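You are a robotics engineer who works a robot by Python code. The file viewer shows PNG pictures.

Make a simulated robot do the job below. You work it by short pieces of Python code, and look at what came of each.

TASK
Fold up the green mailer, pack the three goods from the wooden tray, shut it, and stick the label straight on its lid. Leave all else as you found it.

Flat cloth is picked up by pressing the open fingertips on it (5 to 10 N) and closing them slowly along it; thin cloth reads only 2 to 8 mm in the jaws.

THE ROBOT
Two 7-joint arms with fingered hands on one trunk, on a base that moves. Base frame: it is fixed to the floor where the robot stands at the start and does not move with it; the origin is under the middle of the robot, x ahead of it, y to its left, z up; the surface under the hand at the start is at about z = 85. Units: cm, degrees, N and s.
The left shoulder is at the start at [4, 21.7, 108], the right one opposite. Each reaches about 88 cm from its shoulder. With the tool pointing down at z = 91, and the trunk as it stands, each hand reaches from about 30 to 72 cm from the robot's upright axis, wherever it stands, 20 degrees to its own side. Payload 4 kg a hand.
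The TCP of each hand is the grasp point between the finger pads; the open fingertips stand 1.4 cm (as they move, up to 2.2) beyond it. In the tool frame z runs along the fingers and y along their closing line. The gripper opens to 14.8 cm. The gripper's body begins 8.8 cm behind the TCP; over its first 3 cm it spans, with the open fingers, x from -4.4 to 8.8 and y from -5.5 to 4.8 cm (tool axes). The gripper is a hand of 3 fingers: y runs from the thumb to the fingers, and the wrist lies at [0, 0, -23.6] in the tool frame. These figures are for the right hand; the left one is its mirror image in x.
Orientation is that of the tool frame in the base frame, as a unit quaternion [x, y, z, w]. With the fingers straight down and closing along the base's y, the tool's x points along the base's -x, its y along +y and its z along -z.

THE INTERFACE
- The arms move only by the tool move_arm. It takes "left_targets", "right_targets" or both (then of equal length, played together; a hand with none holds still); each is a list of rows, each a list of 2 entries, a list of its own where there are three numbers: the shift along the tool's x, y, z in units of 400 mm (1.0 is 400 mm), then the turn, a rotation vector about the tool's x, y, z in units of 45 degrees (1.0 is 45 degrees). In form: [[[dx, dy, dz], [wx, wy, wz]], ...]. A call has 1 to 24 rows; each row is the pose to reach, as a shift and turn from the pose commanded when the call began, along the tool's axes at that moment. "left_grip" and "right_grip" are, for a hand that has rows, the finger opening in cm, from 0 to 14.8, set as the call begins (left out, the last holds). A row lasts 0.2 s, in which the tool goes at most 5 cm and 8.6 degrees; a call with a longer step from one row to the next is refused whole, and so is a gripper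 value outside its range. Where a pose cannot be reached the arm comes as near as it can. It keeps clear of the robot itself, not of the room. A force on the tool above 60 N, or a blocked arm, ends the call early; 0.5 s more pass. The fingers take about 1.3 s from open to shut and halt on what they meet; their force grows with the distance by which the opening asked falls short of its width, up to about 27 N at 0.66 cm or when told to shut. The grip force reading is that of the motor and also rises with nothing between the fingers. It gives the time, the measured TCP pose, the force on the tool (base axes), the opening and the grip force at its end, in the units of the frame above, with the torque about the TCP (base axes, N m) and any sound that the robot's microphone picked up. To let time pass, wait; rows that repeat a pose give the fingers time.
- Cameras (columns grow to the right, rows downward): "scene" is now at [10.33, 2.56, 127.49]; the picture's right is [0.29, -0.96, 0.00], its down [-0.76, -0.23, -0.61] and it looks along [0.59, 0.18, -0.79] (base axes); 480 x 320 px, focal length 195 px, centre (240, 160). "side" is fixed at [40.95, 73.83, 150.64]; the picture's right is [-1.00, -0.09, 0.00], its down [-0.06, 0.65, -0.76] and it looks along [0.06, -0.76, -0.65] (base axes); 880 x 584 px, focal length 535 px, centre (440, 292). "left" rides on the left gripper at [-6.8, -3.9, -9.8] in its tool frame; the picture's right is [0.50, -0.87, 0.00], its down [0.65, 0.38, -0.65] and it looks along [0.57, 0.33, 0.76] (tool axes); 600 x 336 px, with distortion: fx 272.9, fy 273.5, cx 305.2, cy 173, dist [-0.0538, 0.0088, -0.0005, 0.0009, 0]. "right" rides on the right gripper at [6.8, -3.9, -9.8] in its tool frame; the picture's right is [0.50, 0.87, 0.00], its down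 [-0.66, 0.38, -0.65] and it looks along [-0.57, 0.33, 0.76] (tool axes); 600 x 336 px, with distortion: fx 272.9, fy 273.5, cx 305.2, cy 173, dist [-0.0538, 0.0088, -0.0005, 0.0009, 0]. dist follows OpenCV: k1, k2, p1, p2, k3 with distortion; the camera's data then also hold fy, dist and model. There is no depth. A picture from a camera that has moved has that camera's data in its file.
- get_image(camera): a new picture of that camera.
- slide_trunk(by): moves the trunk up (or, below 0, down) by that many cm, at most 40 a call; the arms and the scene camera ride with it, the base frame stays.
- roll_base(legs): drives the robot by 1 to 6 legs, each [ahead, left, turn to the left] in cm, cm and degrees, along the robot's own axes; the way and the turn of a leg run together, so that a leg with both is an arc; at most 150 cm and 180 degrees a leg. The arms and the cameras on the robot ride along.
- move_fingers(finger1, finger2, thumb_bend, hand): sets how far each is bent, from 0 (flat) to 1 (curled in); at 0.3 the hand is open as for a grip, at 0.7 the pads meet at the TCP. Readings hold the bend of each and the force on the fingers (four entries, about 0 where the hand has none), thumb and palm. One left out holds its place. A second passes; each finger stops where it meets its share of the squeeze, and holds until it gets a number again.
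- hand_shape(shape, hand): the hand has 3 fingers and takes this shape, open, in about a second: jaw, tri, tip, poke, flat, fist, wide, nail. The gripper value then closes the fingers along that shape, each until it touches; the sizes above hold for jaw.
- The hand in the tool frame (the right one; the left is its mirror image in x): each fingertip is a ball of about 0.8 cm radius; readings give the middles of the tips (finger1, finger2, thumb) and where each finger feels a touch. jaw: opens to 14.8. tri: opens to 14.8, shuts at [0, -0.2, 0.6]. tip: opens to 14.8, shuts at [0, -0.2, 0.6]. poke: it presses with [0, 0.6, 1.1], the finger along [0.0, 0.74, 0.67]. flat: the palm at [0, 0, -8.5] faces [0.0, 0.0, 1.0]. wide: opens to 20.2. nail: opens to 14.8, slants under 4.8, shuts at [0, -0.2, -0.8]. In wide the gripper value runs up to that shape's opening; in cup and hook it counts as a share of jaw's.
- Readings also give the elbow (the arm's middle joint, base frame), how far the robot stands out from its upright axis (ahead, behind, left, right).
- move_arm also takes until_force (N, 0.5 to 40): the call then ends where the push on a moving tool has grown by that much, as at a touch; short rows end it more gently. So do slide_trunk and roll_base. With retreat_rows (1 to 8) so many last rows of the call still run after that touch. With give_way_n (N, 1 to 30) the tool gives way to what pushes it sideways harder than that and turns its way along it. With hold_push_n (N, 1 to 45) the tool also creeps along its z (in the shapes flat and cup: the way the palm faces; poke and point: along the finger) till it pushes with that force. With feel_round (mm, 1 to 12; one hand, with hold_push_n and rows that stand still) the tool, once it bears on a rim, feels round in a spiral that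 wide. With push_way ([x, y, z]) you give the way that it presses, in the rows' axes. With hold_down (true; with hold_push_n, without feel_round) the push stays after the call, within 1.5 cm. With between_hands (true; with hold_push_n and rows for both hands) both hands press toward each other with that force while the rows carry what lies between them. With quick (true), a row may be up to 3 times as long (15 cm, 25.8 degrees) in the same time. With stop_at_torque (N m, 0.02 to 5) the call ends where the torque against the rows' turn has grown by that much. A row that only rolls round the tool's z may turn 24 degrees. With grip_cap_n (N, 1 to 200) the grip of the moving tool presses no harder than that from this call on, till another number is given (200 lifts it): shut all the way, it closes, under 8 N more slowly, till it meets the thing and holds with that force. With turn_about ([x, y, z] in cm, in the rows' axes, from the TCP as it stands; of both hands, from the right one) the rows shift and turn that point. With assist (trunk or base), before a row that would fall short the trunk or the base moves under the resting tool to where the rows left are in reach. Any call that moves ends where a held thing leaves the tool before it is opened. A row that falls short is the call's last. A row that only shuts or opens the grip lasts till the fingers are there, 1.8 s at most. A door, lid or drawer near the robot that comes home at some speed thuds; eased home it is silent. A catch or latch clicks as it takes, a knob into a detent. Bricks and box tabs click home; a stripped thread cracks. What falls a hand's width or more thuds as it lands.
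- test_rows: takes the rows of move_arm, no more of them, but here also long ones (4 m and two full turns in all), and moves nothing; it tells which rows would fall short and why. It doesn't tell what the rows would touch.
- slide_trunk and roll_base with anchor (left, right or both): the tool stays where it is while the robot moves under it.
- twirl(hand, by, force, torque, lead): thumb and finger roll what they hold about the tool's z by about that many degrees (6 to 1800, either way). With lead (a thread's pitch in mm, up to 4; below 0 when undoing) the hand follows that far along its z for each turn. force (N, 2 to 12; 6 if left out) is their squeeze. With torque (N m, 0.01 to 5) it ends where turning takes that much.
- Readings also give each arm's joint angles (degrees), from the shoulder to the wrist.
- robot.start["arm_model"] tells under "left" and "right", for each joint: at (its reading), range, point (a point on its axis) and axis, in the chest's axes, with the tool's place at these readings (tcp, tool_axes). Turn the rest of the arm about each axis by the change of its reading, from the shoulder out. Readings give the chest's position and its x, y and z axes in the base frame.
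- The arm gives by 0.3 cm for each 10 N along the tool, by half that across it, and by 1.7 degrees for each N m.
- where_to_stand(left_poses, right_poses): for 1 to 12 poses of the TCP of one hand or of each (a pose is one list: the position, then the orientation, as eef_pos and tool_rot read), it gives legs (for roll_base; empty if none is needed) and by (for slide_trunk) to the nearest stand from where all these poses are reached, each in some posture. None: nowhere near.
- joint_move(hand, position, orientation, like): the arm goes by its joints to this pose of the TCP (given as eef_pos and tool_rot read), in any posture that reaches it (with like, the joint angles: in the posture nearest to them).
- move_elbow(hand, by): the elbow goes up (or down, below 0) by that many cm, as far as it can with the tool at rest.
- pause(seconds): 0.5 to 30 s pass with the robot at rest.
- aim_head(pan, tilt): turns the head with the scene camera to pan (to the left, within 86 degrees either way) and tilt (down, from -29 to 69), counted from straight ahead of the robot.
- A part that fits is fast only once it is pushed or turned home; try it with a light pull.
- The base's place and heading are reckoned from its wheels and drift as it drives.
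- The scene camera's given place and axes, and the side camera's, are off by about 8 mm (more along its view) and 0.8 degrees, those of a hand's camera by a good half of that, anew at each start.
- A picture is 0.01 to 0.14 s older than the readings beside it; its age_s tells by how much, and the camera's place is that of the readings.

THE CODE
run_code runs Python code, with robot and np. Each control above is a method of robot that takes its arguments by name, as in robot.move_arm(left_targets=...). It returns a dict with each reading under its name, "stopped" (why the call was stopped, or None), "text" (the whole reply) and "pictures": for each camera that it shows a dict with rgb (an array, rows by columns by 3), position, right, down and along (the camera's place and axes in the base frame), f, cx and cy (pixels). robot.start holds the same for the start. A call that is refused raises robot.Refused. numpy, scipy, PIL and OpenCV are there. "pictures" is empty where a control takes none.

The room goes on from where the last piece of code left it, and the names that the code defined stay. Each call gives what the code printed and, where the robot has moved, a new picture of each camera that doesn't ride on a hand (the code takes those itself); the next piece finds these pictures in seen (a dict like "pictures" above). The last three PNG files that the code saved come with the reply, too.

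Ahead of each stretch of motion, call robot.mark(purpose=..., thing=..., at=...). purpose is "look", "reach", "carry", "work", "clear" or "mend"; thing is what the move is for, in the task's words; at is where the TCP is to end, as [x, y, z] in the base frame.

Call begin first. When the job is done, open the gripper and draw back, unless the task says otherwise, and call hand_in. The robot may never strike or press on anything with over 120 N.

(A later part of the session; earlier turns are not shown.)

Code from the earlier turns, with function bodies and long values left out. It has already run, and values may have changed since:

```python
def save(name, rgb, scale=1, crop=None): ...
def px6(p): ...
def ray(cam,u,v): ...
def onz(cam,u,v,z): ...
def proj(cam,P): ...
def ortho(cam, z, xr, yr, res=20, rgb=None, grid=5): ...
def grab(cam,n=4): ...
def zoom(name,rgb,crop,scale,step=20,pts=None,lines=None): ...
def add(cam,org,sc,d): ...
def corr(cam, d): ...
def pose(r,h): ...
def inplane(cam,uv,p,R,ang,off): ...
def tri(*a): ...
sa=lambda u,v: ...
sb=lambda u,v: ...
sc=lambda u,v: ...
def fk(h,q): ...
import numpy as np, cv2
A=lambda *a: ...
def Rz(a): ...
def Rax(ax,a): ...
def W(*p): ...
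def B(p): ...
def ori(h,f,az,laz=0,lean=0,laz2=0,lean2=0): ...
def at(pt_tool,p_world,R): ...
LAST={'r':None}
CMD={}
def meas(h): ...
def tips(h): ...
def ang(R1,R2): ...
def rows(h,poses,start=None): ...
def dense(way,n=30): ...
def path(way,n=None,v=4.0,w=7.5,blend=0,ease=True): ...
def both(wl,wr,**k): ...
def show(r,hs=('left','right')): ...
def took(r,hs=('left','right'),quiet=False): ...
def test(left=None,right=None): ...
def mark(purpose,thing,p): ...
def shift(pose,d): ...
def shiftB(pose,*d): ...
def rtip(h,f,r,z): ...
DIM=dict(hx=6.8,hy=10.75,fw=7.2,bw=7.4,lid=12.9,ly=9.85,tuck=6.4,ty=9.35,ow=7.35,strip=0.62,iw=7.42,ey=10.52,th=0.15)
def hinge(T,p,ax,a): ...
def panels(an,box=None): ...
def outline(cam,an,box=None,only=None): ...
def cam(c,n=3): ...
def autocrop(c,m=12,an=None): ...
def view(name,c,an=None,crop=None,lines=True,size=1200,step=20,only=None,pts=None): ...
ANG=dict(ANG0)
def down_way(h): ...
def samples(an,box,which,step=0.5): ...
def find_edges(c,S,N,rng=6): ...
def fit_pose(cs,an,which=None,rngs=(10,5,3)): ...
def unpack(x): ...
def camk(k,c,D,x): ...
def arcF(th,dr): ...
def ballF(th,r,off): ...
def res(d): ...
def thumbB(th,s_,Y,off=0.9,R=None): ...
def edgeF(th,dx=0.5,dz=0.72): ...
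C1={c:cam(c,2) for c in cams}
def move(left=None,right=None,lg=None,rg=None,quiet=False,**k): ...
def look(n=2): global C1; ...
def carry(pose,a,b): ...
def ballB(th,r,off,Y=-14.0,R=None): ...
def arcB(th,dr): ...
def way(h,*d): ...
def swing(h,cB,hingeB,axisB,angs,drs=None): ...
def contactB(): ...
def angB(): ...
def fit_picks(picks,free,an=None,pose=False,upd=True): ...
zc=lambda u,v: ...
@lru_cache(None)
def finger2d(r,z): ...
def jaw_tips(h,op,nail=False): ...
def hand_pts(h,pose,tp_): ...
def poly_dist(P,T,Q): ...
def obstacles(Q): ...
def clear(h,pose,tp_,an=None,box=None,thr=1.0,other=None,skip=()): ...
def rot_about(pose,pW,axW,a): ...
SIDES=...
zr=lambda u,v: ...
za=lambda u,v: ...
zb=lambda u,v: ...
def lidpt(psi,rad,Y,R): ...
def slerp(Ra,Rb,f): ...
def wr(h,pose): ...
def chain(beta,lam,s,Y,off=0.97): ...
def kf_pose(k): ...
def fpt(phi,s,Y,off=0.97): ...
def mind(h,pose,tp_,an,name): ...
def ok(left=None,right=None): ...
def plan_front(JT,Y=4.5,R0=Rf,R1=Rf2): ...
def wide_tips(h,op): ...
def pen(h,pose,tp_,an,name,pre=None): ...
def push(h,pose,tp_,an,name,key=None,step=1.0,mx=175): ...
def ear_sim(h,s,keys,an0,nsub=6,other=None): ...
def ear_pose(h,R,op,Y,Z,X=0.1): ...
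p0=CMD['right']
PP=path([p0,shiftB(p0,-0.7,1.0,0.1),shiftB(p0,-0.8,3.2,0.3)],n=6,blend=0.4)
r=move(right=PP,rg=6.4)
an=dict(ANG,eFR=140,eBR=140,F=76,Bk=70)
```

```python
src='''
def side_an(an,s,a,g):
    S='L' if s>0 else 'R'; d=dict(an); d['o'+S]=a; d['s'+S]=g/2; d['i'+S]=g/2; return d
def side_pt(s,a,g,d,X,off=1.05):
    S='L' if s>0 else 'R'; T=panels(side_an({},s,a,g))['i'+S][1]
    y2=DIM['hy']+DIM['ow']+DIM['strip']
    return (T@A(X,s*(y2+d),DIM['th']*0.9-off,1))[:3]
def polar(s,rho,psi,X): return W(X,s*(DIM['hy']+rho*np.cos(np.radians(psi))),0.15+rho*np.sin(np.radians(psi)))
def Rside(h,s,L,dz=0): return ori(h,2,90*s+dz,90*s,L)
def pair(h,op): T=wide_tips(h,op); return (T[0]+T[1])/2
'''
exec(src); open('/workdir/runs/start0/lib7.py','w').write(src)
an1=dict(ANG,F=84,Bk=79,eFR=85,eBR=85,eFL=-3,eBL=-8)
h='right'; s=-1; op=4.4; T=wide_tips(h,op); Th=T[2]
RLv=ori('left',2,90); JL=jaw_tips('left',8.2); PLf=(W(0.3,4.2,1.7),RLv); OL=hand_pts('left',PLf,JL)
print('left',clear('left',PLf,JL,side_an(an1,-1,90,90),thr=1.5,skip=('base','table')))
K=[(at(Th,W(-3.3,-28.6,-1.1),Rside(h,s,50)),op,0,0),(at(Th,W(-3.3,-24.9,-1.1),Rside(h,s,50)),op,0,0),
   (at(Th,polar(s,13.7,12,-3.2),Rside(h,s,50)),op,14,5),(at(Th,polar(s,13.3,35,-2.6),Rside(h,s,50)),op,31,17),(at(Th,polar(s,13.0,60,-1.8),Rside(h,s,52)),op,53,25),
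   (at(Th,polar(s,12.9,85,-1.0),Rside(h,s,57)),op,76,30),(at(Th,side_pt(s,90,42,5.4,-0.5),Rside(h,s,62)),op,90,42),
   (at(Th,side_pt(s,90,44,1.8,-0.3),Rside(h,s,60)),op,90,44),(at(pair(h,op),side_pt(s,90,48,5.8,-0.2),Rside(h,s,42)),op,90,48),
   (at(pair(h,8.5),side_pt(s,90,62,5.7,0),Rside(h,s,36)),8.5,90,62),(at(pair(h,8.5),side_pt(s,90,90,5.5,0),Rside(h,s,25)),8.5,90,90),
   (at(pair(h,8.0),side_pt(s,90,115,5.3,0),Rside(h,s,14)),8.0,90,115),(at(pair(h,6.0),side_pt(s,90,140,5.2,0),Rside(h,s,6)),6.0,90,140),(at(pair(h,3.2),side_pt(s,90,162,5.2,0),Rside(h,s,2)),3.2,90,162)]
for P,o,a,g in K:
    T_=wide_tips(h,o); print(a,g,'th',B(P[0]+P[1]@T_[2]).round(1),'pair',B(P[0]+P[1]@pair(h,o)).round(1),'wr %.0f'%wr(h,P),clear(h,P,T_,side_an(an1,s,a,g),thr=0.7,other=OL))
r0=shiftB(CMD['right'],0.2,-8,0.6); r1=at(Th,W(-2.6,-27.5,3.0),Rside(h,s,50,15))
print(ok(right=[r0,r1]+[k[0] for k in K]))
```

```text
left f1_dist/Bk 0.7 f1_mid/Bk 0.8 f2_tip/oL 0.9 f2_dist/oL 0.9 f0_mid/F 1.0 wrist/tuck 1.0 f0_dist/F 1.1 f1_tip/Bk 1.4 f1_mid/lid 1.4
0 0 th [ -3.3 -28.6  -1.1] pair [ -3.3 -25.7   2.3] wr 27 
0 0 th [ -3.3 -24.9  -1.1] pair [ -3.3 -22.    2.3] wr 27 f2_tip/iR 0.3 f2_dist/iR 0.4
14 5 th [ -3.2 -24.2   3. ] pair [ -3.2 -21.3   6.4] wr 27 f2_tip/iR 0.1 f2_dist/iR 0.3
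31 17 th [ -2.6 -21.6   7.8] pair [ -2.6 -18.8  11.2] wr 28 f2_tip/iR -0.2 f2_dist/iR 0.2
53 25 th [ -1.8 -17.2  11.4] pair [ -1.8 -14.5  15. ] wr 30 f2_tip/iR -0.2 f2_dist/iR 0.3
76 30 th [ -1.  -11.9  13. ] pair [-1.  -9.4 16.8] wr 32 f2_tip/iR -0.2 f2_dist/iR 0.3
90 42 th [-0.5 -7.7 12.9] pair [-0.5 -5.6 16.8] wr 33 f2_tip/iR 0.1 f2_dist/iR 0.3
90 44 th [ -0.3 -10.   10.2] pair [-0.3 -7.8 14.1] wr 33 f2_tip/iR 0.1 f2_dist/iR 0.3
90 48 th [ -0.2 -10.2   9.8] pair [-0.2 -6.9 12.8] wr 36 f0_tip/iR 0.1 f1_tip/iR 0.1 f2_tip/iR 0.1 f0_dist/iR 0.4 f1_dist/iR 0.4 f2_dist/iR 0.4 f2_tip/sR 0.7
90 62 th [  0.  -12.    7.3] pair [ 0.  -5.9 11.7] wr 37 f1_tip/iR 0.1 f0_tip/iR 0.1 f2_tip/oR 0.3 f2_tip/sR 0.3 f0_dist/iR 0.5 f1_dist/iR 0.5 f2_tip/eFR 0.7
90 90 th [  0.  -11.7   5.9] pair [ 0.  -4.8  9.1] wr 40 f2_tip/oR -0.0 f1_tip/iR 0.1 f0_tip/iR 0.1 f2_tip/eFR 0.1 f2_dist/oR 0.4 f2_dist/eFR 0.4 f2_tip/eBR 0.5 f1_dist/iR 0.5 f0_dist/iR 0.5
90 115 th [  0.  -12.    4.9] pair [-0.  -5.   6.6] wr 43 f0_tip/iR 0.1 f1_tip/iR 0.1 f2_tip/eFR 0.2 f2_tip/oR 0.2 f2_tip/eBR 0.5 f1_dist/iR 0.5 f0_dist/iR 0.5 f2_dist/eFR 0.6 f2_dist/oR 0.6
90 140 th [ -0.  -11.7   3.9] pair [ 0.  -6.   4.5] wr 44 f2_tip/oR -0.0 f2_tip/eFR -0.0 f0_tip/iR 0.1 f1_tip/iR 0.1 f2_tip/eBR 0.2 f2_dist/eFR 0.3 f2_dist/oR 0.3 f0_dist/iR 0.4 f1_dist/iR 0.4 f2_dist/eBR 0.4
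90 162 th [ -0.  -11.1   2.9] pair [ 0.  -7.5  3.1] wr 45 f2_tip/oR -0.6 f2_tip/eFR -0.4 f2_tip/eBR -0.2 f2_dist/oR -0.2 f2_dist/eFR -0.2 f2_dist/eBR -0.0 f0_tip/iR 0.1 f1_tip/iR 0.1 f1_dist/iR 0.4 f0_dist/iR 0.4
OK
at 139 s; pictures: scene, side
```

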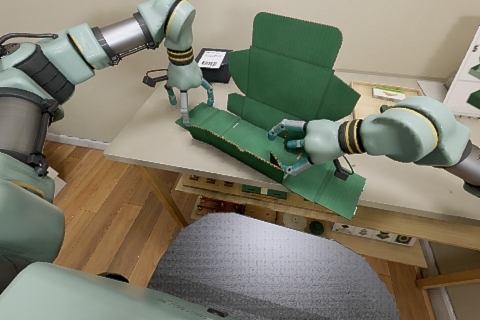

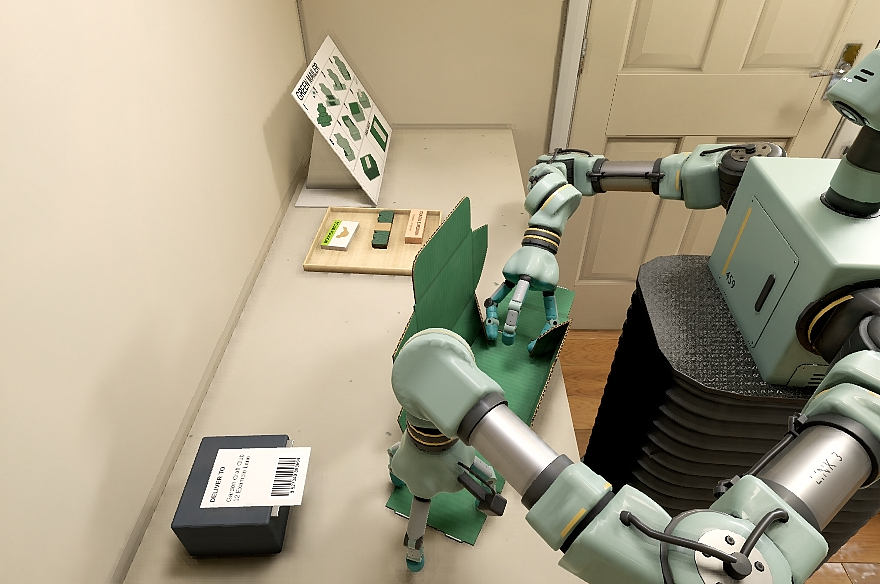

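```python
p0=CMD['right']; r0=shiftB(p0,0.1,-10.5,0.8)
mark('clear','green mailer',r0[0])
r=move(right=path([p0,shiftB(p0,0.35,-3.5,0.1),shiftB(p0,0.35,-7,0.3),r0],v=2.0,blend=0.5))
look(2); ANG.update(an1); view('right.png',C1['right']); view('side.png',C1['side'],crop=(440,220,620,400))
```

```text
t 140.6 stopped: None
  right tcpB [ -0.06 -16.57   4.65] F_B [0.46 1.11 0.1 ] open 6.4 gf 0.1 ff [0.1, 0.0, 0.0, 0.0, 0.0, 0.0] q [63.4, 53.6, -58.7, 136.0, -118.2, 67.6, 108.3]
     tipsB [[-3.41, -17.5, 2.67], [-0.02, -13.53, 7.39], [3.38, -17.39, 2.74]]
  + left_still pressing with : 28
  + left_touch : [[-5.45, 3.66, 1.5], [5.48, 3.66, 1.52], None]
  + right joints allow a turn about the tool's z of : [110.0, -360.0]
   right err [ 0.02 -0.14 -0.01] 0.3 elbow [16.19, -40.42, 97.13]
right.png crop (0, 0, 600, 336) scale 2
side.png crop (440, 220, 620, 400) scale 6
at 141 s; pictures: scene, side, right.png, side.png
```

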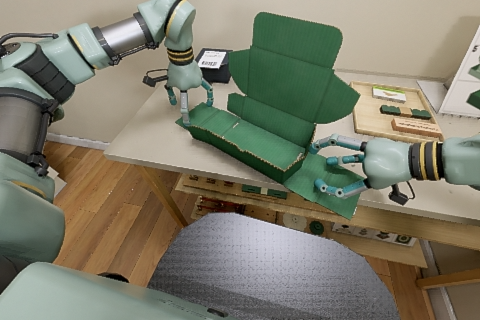

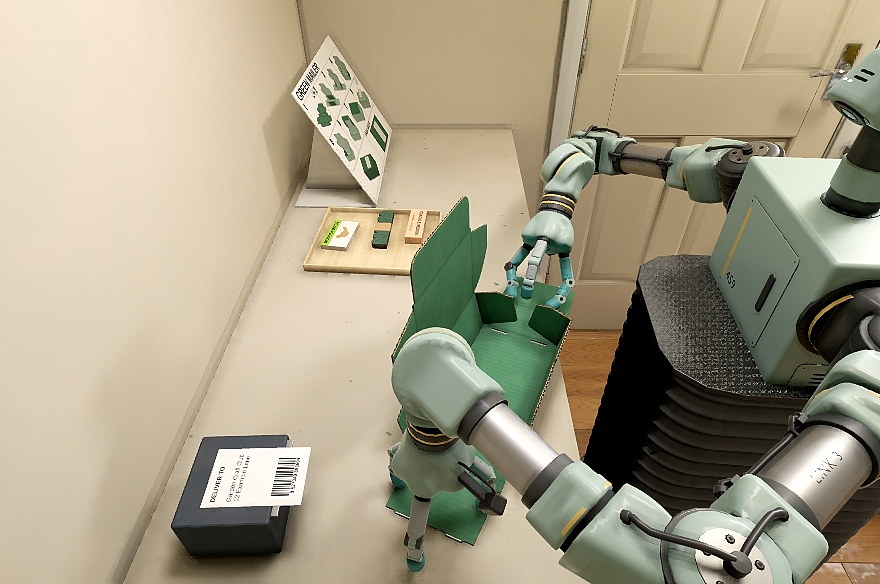

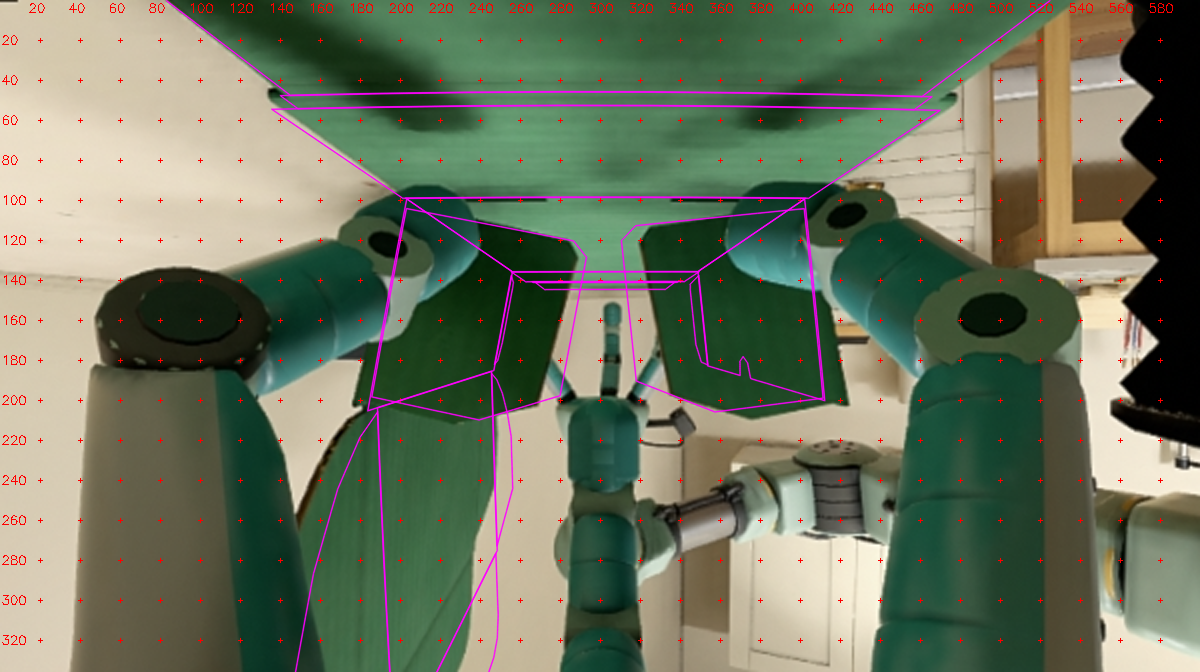

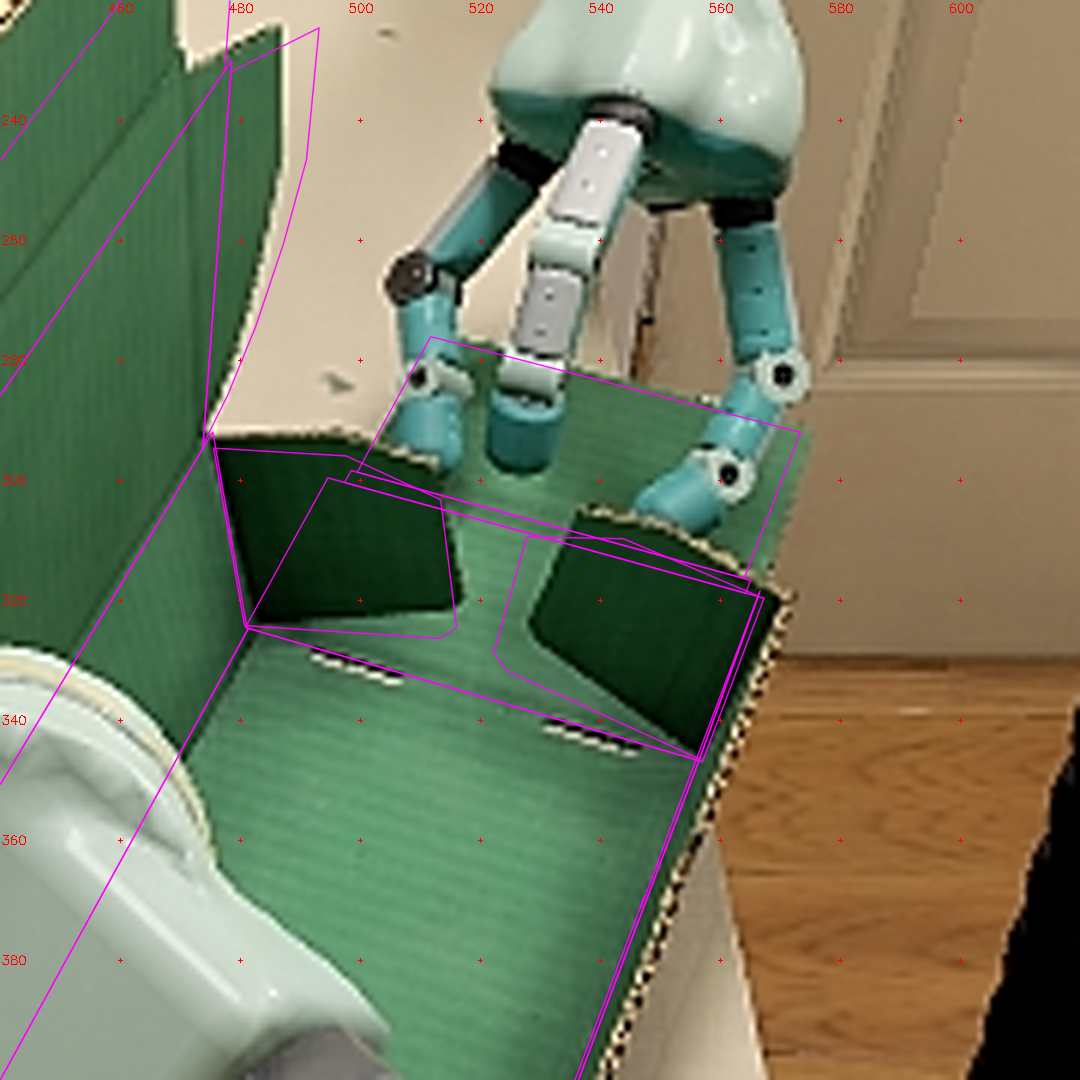

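```python
fit_picks([('right','eBR',3,(270,201)),('right','eFR',3,(337,202)),('right','eFR',5,(424,202)),('right','eBR',5,(176,202)),('side','eBR',2,(517,320.5)),('side','eFR',2,(528,324)),('side','eFR',3,(536.5,305)),('side','lid',2,(471,231.5)),('side','eFR',5,(571,319))],['F','Bk','eFR','eBR'])
an1=dict(ANG)
# left: up, between the ears, to the floor
CMD['left']=shift(meas('left'),A(0,0,-0.8))
pl0=CMD['left']; lu=shift(meas('left'),A(0,0,1.6)); lo=shift(PLf,A(0,0,1.8)); ln=shift(PLf,A(0,0,0.45))
pr0=CMD['right']; r1=at(Th,W(-2.8,-27.6,2.6),Rside(h,s,50,12)); r2=K[0][0]
PL,PR=both([pl0,lu,lo,ln],[pr0,r1,r2],v=4.0,w=7.5,blend=1.0); print(len(PL))
for a,b in zip(PL,PR): print(B(a[0]).round(1),clear('left',a,jaw_tips('left',9),thr=0.7),'|',B(b[0]).round(1),clear('right',b,wide_tips('right',5),thr=0.7))
print(ok(left=PL,right=PR))
```

```text
{'F': np.float64(76.6), 'Bk': np.float64(75.4), 'eFR': np.float64(73.6), 'eBR': np.float64(78.3)}  [ 0.6  2.4 -0.6  0.2 -0.4 -5.4  3.7 -5.2 -0.8 -0.5 -0.6 -2.2  0.  -1.4 -0.1 -2.7  0.5  2.4]
10
[ 0.1 24.5  2.6] f1_tip/iL 0.6 f0_tip/iL 0.6 | [ -0.3 -17.2   4.7] 
[ 0.1 22.5  3.6]  | [ -0.8 -18.5   4.8] 
[ 0.1 20.   3.6]  | [ -1.3 -19.8   4.9] 
[ 0.1 17.4  3.6]  | [ -1.7 -21.2   4.9] 
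[ 0.2 14.9  3.6]  | [ -2.2 -22.5   5. ] 
[ 0.2 12.3  3.6]  | [ -2.6 -23.9   5.1] 
[0.2 9.7 3.5]  | [ -3.1 -25.2   5.2] 
[0.3 7.2 3.5]  | [ -3.4 -26.3   4.7] 
[0.3 4.6 3.4]  | [ -3.3 -26.8   2.7] 
[0.3 4.2 2.2] f0_tip/base 0.4 f1_tip/base 0.4 f2_tip/base 0.4 | [ -3.3 -27.1   1.6] 
OK
at 141 s; pictures: scene, side
```

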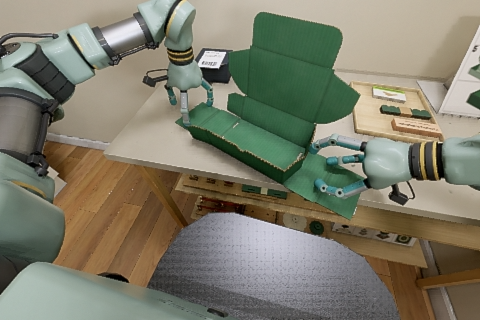

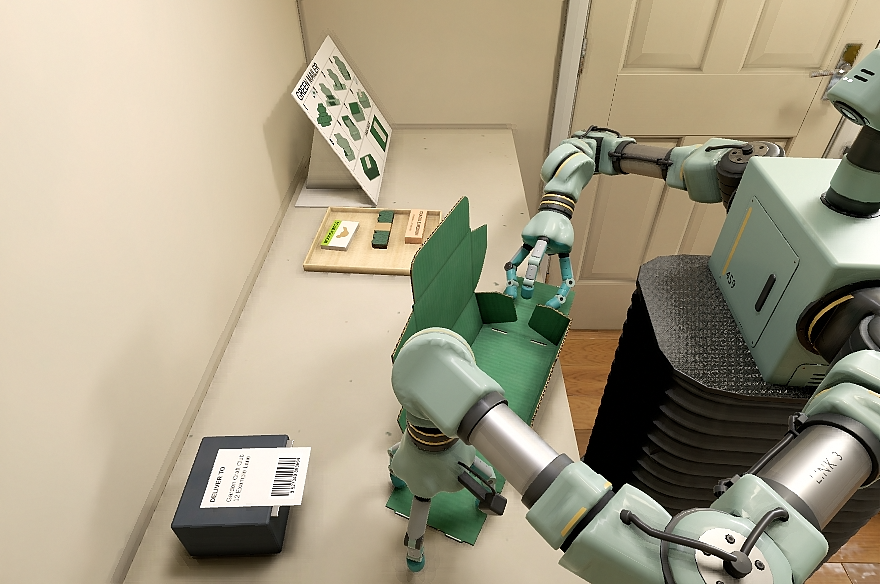

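```python
mark('reach','green mailer',PLf[0])
move(left=[shift(meas('left'),A(0,0,0.6)),shiftB(lu,0,-0.8,0)],right=PR[:2],quiet=True)
PL,PR=both([CMD['left'],lo,ln],[CMD['right'],r1,r2],v=4.0,w=7.5,blend=1.0)
r=move(left=PL,right=PR,lg=8.2,rg=4.4)
mark('work','green mailer',PLf[0])
r=move(left=[CMD['left']]*4,hold_push_n=20,hold_down=True,push_way=down_way('left'))
look(2); view('right.png',C1['right']); view('left.png',C1['left']); view('scene.png',C1['scene'],crop=(220,90,420,250))
```

```text
t 145.0 stopped: None
  left tcpB [0.23 7.78 3.33] F_B [-0.35  0.09 -0.5 ] open 8.14 gf 0.0 ff [0.1, 0.0, 0.0, 0.1, 0.0, 0.0] q [89.2, 34.0, -77.1, 103.5, -135.3, 129.5, 95.1]
     tipsB [[-3.92, 5.3, 2.64], [4.45, 5.5, 2.71], [0.09, 12.66, 2.79]]
  right tcpB [ -2.94 -25.84   5.08] F_B [0.27 1.05 0.3 ] open 4.54 gf 0.0 ff [0.1, 0.0, 0.1, 0.0, 0.0, 0.0] q [52.0, 73.1, -46.9, 144.3, -103.3, 60.9, 144.2]
     tipsB [[-5.78, -24.95, 5.4], [-0.71, -24.03, 6.22], [-2.19, -27.23, 2.54]]
  + right hand out of reach, approached as far as the arm can : row 6 (row 6: joint 4 at its end (1 is at the shoulder); short by 0.7 cm and 4.0 degrees)
  + left joints allow a turn about the tool's z of : [280.0, -90.0]
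  + right joints allow a turn about the tool's z of : [30.0, -310.0]
   left err [-0.07  3.58  1.18] 1.7 elbow [26.38, 48.86, 106.25]
   right err [0.36 1.3  3.5 ] 14.3 elbow [5.65, -46.85, 99.8]
t 146.5 stopped: None
  left tcpB [0.32 7.72 1.7 ] F_B [-0.83  0.56 18.5 ] open 8.11 gf 0.0 ff [8.8, 8.3, 0.1, 0.0, 0.0, 0.1] q [86.8, 34.4, -76.8, 103.7, -135.8, 127.4, 95.9]
     tipsB [[-3.94, 5.34, 1.2], [4.59, 5.45, 1.16], [0.18, 12.59, 1.09]]
  + left_mean force : [0.0, 0.38, 6.57]
  + left_still pressing with : 20
  + left_touch : [[-4.2, 2.67, 1.38], [4.1, 2.72, 1.33], None]
  + right_mean force : [-0.2, -0.06, 0.07]
  + left joints allow a turn about the tool's z of : [280.0, -90.0]
   left err [ 0.09 -0.07 -1.63] 0.8 elbow [26.34, 48.8, 104.66]
right.png crop (0, 0, 600, 336) scale 2
left.png crop (0, 0, 600, 336) scale 2
scene.png crop (220, 90, 420, 250) scale 6
at 146 s; pictures: scene, side, right.png, left.png, scene.png
```

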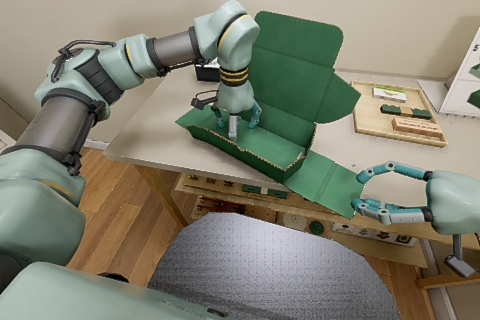

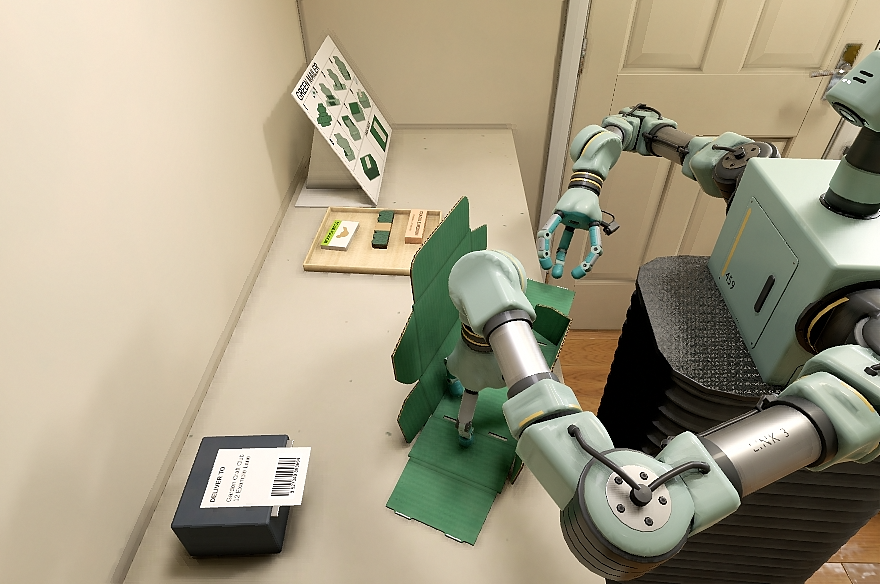

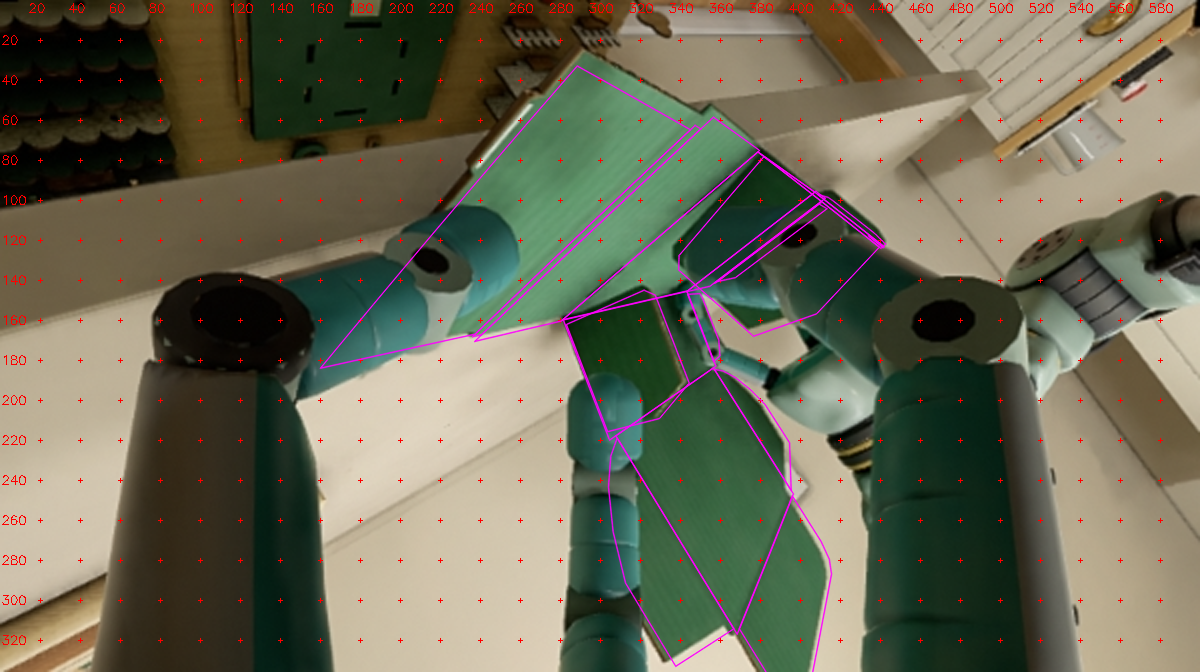

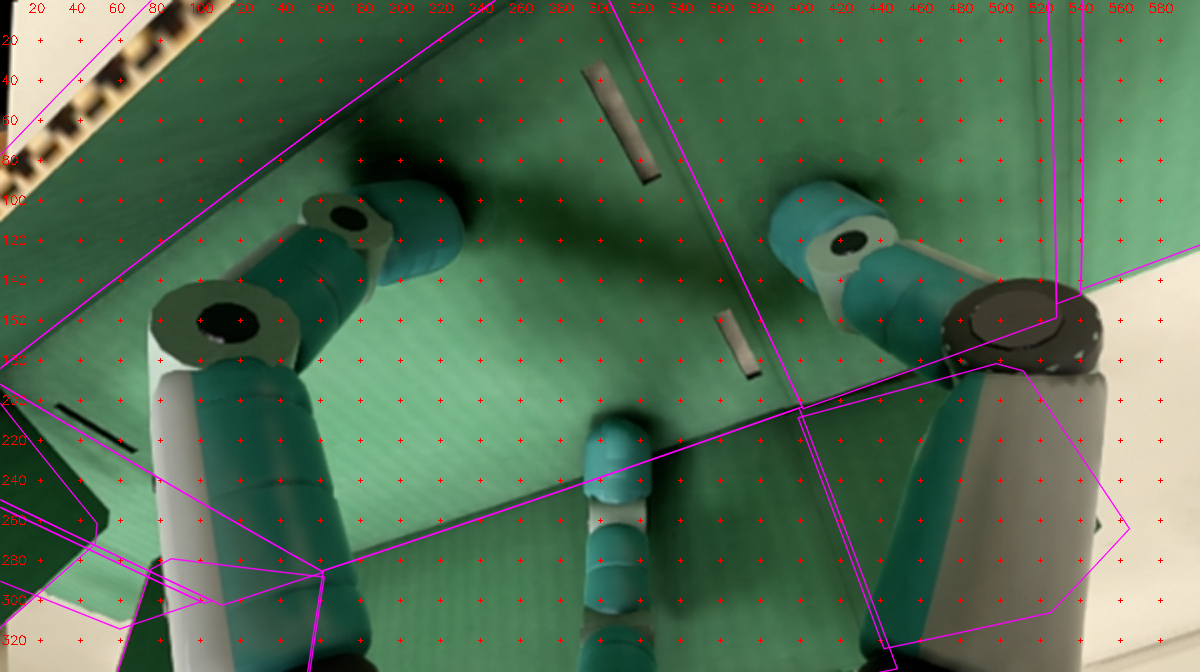

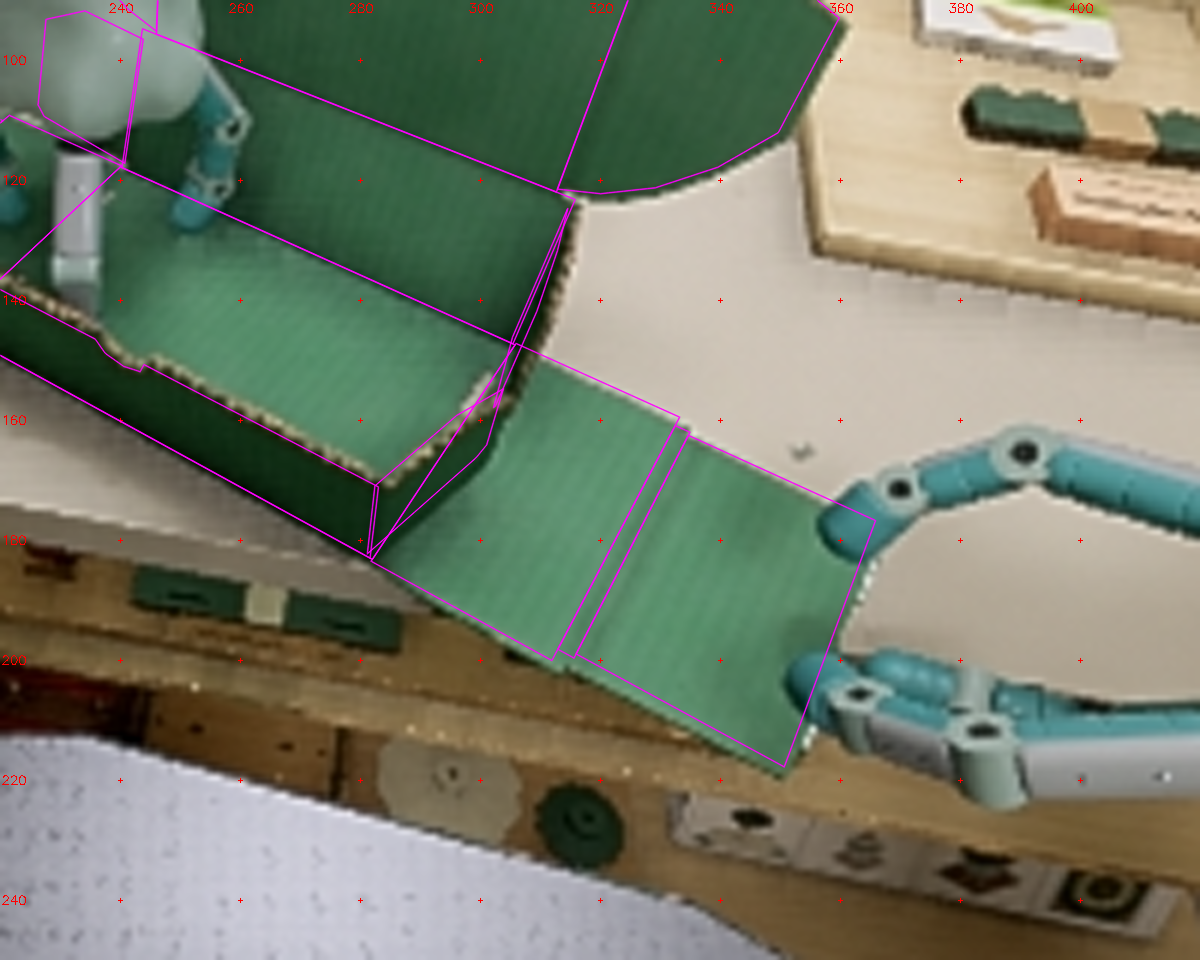

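```python
print(SIDES)
b=fit_pose([C1['side'],C1['scene'],C1['right']],ANG,which=SIDES); 
fit_picks([('right','iR',3,(287,25.5)),('right','base',0,(379,75)),('right','base',1,(282,160)),('right','oR',3,(355,52)),('scene','iR',3,(350,219)),('side','iR',3,(574,292)),('side','iL',2,(386,507)),('side','iL',3,(474,545))],[],pose=True)
view('right.png',C1['right'])
c=C1['right']
for uv in[(0,207),(130,180),(400,85)]: print('table edge',B(onz(c,*uv,85.0)).round(2))
```

```text
{'iL': [1, 2, 3], 'iR': [1, 2, 3]}
fit [ 36.11  17.37 -19.66] n [66, 62, 9] rms 0.83
{} {'c': array([36.18, 17.27, 85.  ]), 'yaw': np.float64(-19.318598196762295)} [ 1.4  2.  -0.  -0.4 -2.  -0.3  2.1  4.1  1.6  0.2  0.6 -0.5  0.3 -1.3  0.9 -0.6]
right.png crop (0, 0, 600, 336) scale 2
table edge [  5.66 -33.27   0.  ]
table edge [  5.43 -27.99   0.  ]
table edge [-7.24  0.85  0.  ]
at 146 s; pictures: right.png
```

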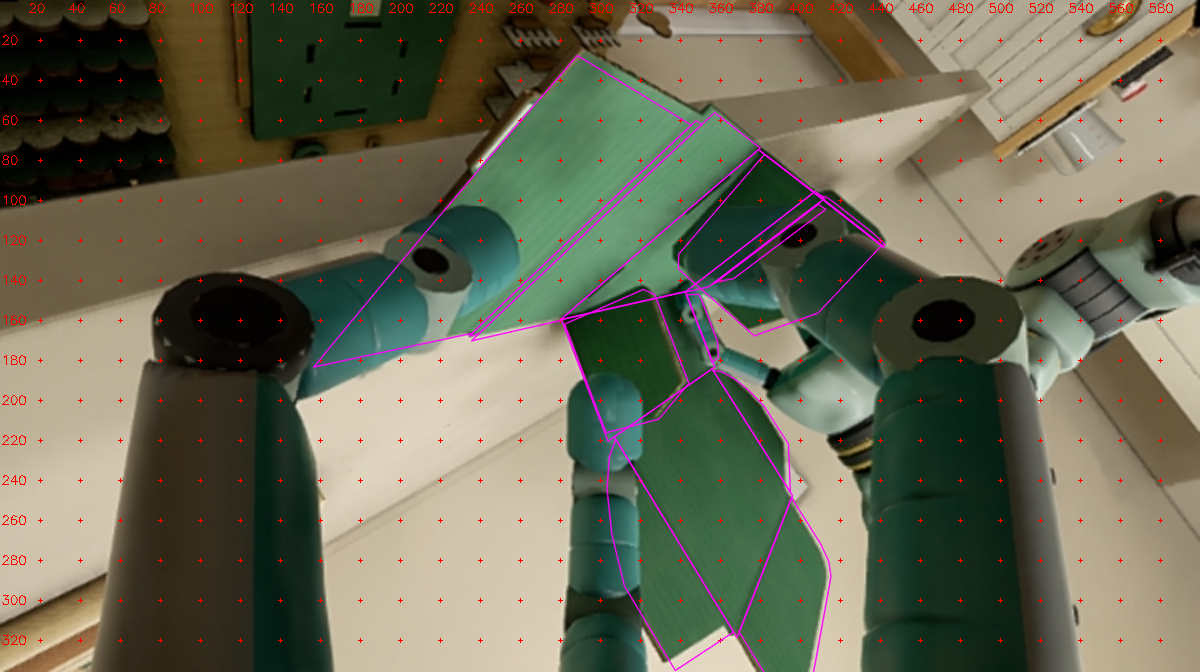

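```python
for uv in[(0,158),(100,137),(185,114),(430,60)]: print('table edge',B(onz(c,*uv,85.0)).round(2),onz(c,*uv,85.0).round(1))
OL=hand_pts('left',meas('left'),LAST['r']['left_fingertips'])
def Ry(L,y,dz=0): return ori('right',2,-90+y+dz,-90+y,L)
K=[(at(Th,W(-3.2,-28.6,-1.1),Ry(50,17)),op,0,0),(at(Th,W(-3.5,-24.9,-1.1),Ry(50,17)),op,0,0),
   (at(Th,polar(s,13.7,12,-3.4),Ry(50,16)),op,14,5),(at(Th,polar(s,13.3,35,-2.8),Ry(50,11)),op,31,17),(at(Th,polar(s,13.0,60,-2.0),Ry(52,5)),op,53,25),
   (at(Th,polar(s,12.9,85,-1.2),Rside(h,s,57)),op,76,30),(at(Th,side_pt(s,90,42,5.4,-0.6),Rside(h,s,62)),op,90,42)]
for P,o,a,g in K:
    T_=wide_tips(h,o); print(a,g,'th',B(P[0]+P[1]@T_[2]).round(1),'wr %.0f'%wr(h,P),clear(h,P,T_,side_an(an1,s,a,g),thr=1.0,other=OL))
CMD['right']=meas('right')
m1=at(Th,W(-2.7,-28.4,1.2),Ry(50,13))
PA=path([CMD['right'],m1,K[0][0],K[1][0]],v=1.8,w=5,blend=0.7); print(len(PA))
for P in PA: print(B(P[0]+P[1]@Th).round(1),clear(h,P,wide_tips(h,op),thr=0.8))
print(ok(right=PA+[k[0] for k in K[2:]]))
```

```text
table edge [  2.16 -33.63   0.  ] [ 27.1 -15.2  85. ]
table edge [  1.28 -30.82   0.  ] [ 27.2 -12.2  85. ]
table edge [ -0.21 -27.61   0.  ] [26.8 -8.7 85. ]
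table edge [-11.56   0.39   0.  ] [25.4 21.5 85. ]
0 0 th [ -3.2 -28.6  -1.1] wr 32 
0 0 th [ -3.5 -24.9  -1.1] wr 32 f2_tip/iR 0.3 f2_dist/iR 0.4 f2_mid/iR 0.9
14 5 th [ -3.4 -24.2   3. ] wr 31 f2_tip/iR 0.1 f2_dist/iR 0.3
31 17 th [ -2.8 -21.6   7.8] wr 31 f2_tip/iR -0.2 f2_dist/iR 0.2
53 25 th [ -2.  -17.2  11.4] wr 31 f2_tip/iR -0.2 f2_dist/iR 0.3
76 30 th [ -1.2 -11.9  13. ] wr 32 f2_tip/iR -0.2 f2_dist/iR 0.3 f0_tip/iR 1.0 f1_tip/iR 1.0
90 42 th [-0.6 -7.7 12.9] wr 33 f2_tip/iR 0.1 f2_dist/iR 0.3
7
[ -2.2 -27.3   2.3] 
[ -2.5 -27.8   1.7] 
[ -2.7 -28.4   1. ] 
[ -3.1 -28.6  -0.5] 
[ -3.3 -27.3  -1.1] 
[ -3.4 -25.8  -1.1] f2_tip/iR 0.3 f2_dist/iR 0.4
[ -3.5 -24.9  -1.1] f2_tip/iR 0.3 f2_dist/iR 0.4
OK
at 146 s; pictures: scene, side
```

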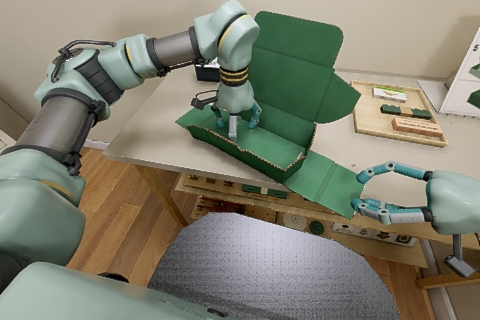

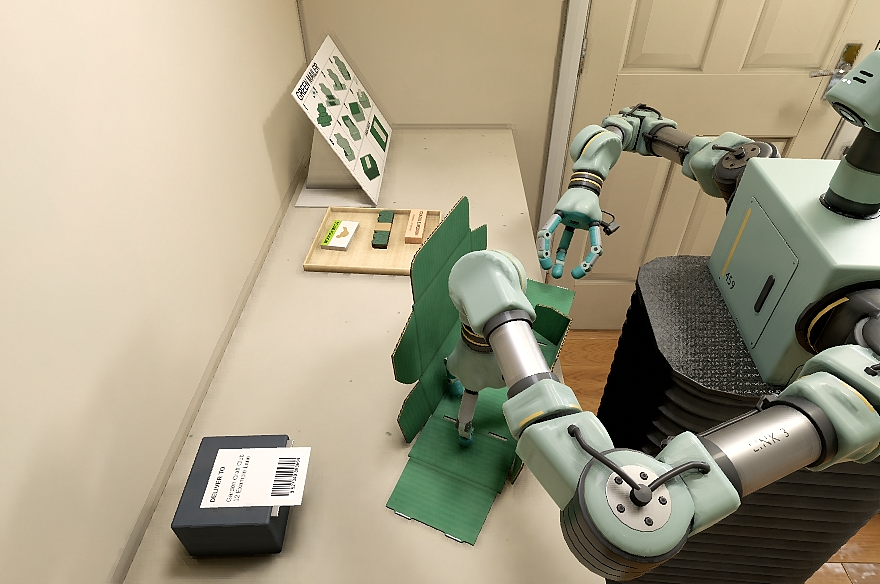

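```python
mark('reach','green mailer',K[1][0][0])
PA=path([CMD['right'],m1,shiftB(K[0][0],0,0,-0.15),shiftB(K[1][0],0,0,-0.15)],v=2.0,w=5,blend=0.7)
move(right=PA)
mark('work','green mailer',K[6][0][0])
PP=path([CMD['right']]+[k[0] for k in K[2:5]],v=1.6,w=4,blend=0.8); print(len(PP))
r=move(right=PP); show(r,('left',))
look(2); an=side_an(ANG,-1,53,25); view('right.png',C1['right'],an=an); view('scene.png',C1['scene'],crop=(220,70,420,230),an=an); view('left.png',C1['left'],an=an)
```

```text
t 149.3 stopped: None
  right tcpB [ -3.98 -23.44   1.31] F_B [ 0.05  1.08 -0.2 ] open 4.54 gf 0.1 ff [0.1, 0.0, 0.1, 0.1, 0.0, 0.0] q [50.3, 65.2, -52.2, 135.0, -96.2, 65.9, 132.6]
     tipsB [[-6.81, -22.92, 2.14], [-1.85, -21.32, 1.99], [-3.53, -24.84, -1.3]]
  + left_still pressing with : 20
  + left_touch : [[-4.18, 2.59, 1.54], [4.21, 2.46, 1.56], None]
  + right joints allow a turn about the tool's z of : [40.0, -300.0]
   right err [-0.05  0.05 -0.12] 0.2 elbow [9.0, -44.5, 96.58]
11
t 152.2 stopped: None
  right tcpB [ -2.03 -15.8   13.94] F_B [-0.82 -0.39 -0.6 ] open 4.46 gf 0.0 ff [0.0, 0.0, 0.0, 0.1, 0.9, 0.0] q [71.8, 49.8, -48.6, 135.8, -107.6, 77.6, 166.7]
     tipsB [[-4.68, -14.72, 14.82], [0.5, -14.19, 14.65], [-1.9, -17.17, 11.29]]
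  + left_still pressing with : 20
  + left_touch : [[-4.27, 2.48, 1.55], [4.21, 2.6, 1.46], None]
  + right_touch : [None, None, [-0.07, -2.43, 0.98]]
  + right joints allow a turn about the tool's z of : [10.0, -340.0]
   right err [ 0.09  0.08 -0.2 ] 0.2 elbow [18.88, -38.85, 100.39]
t 152.2 stopped: None
  left tcpB [0.29 8.03 1.9 ] F_B [-3.09  1.57 19.2 ] open 8.15 gf 0.1 ff [9.6, 10.6, 0.1, 0.1, 0.1, 0.0] q [86.2, 34.6, -76.6, 104.0, -136.0, 127.0, 96.1]
     tipsB [[-3.89, 5.4, 1.27], [4.58, 5.66, 1.39], [0.13, 12.9, 1.28]]
  + left_still pressing with : 20
  + left_touch : [[-4.27, 2.48, 1.55], [4.21, 2.6, 1.46], None]
  + right_touch : [None, None, [-0.07, -2.43, 0.98]]
  + right joints allow a turn about the tool's z of : [10.0, -340.0]
right.png crop (0, 0, 600, 336) scale 2
scene.png crop (220, 70, 420, 230) scale 6
left.png crop (0, 0, 600, 336) scale 2
at 152 s; pictures: scene, side, right.png, scene.png, left.png
```

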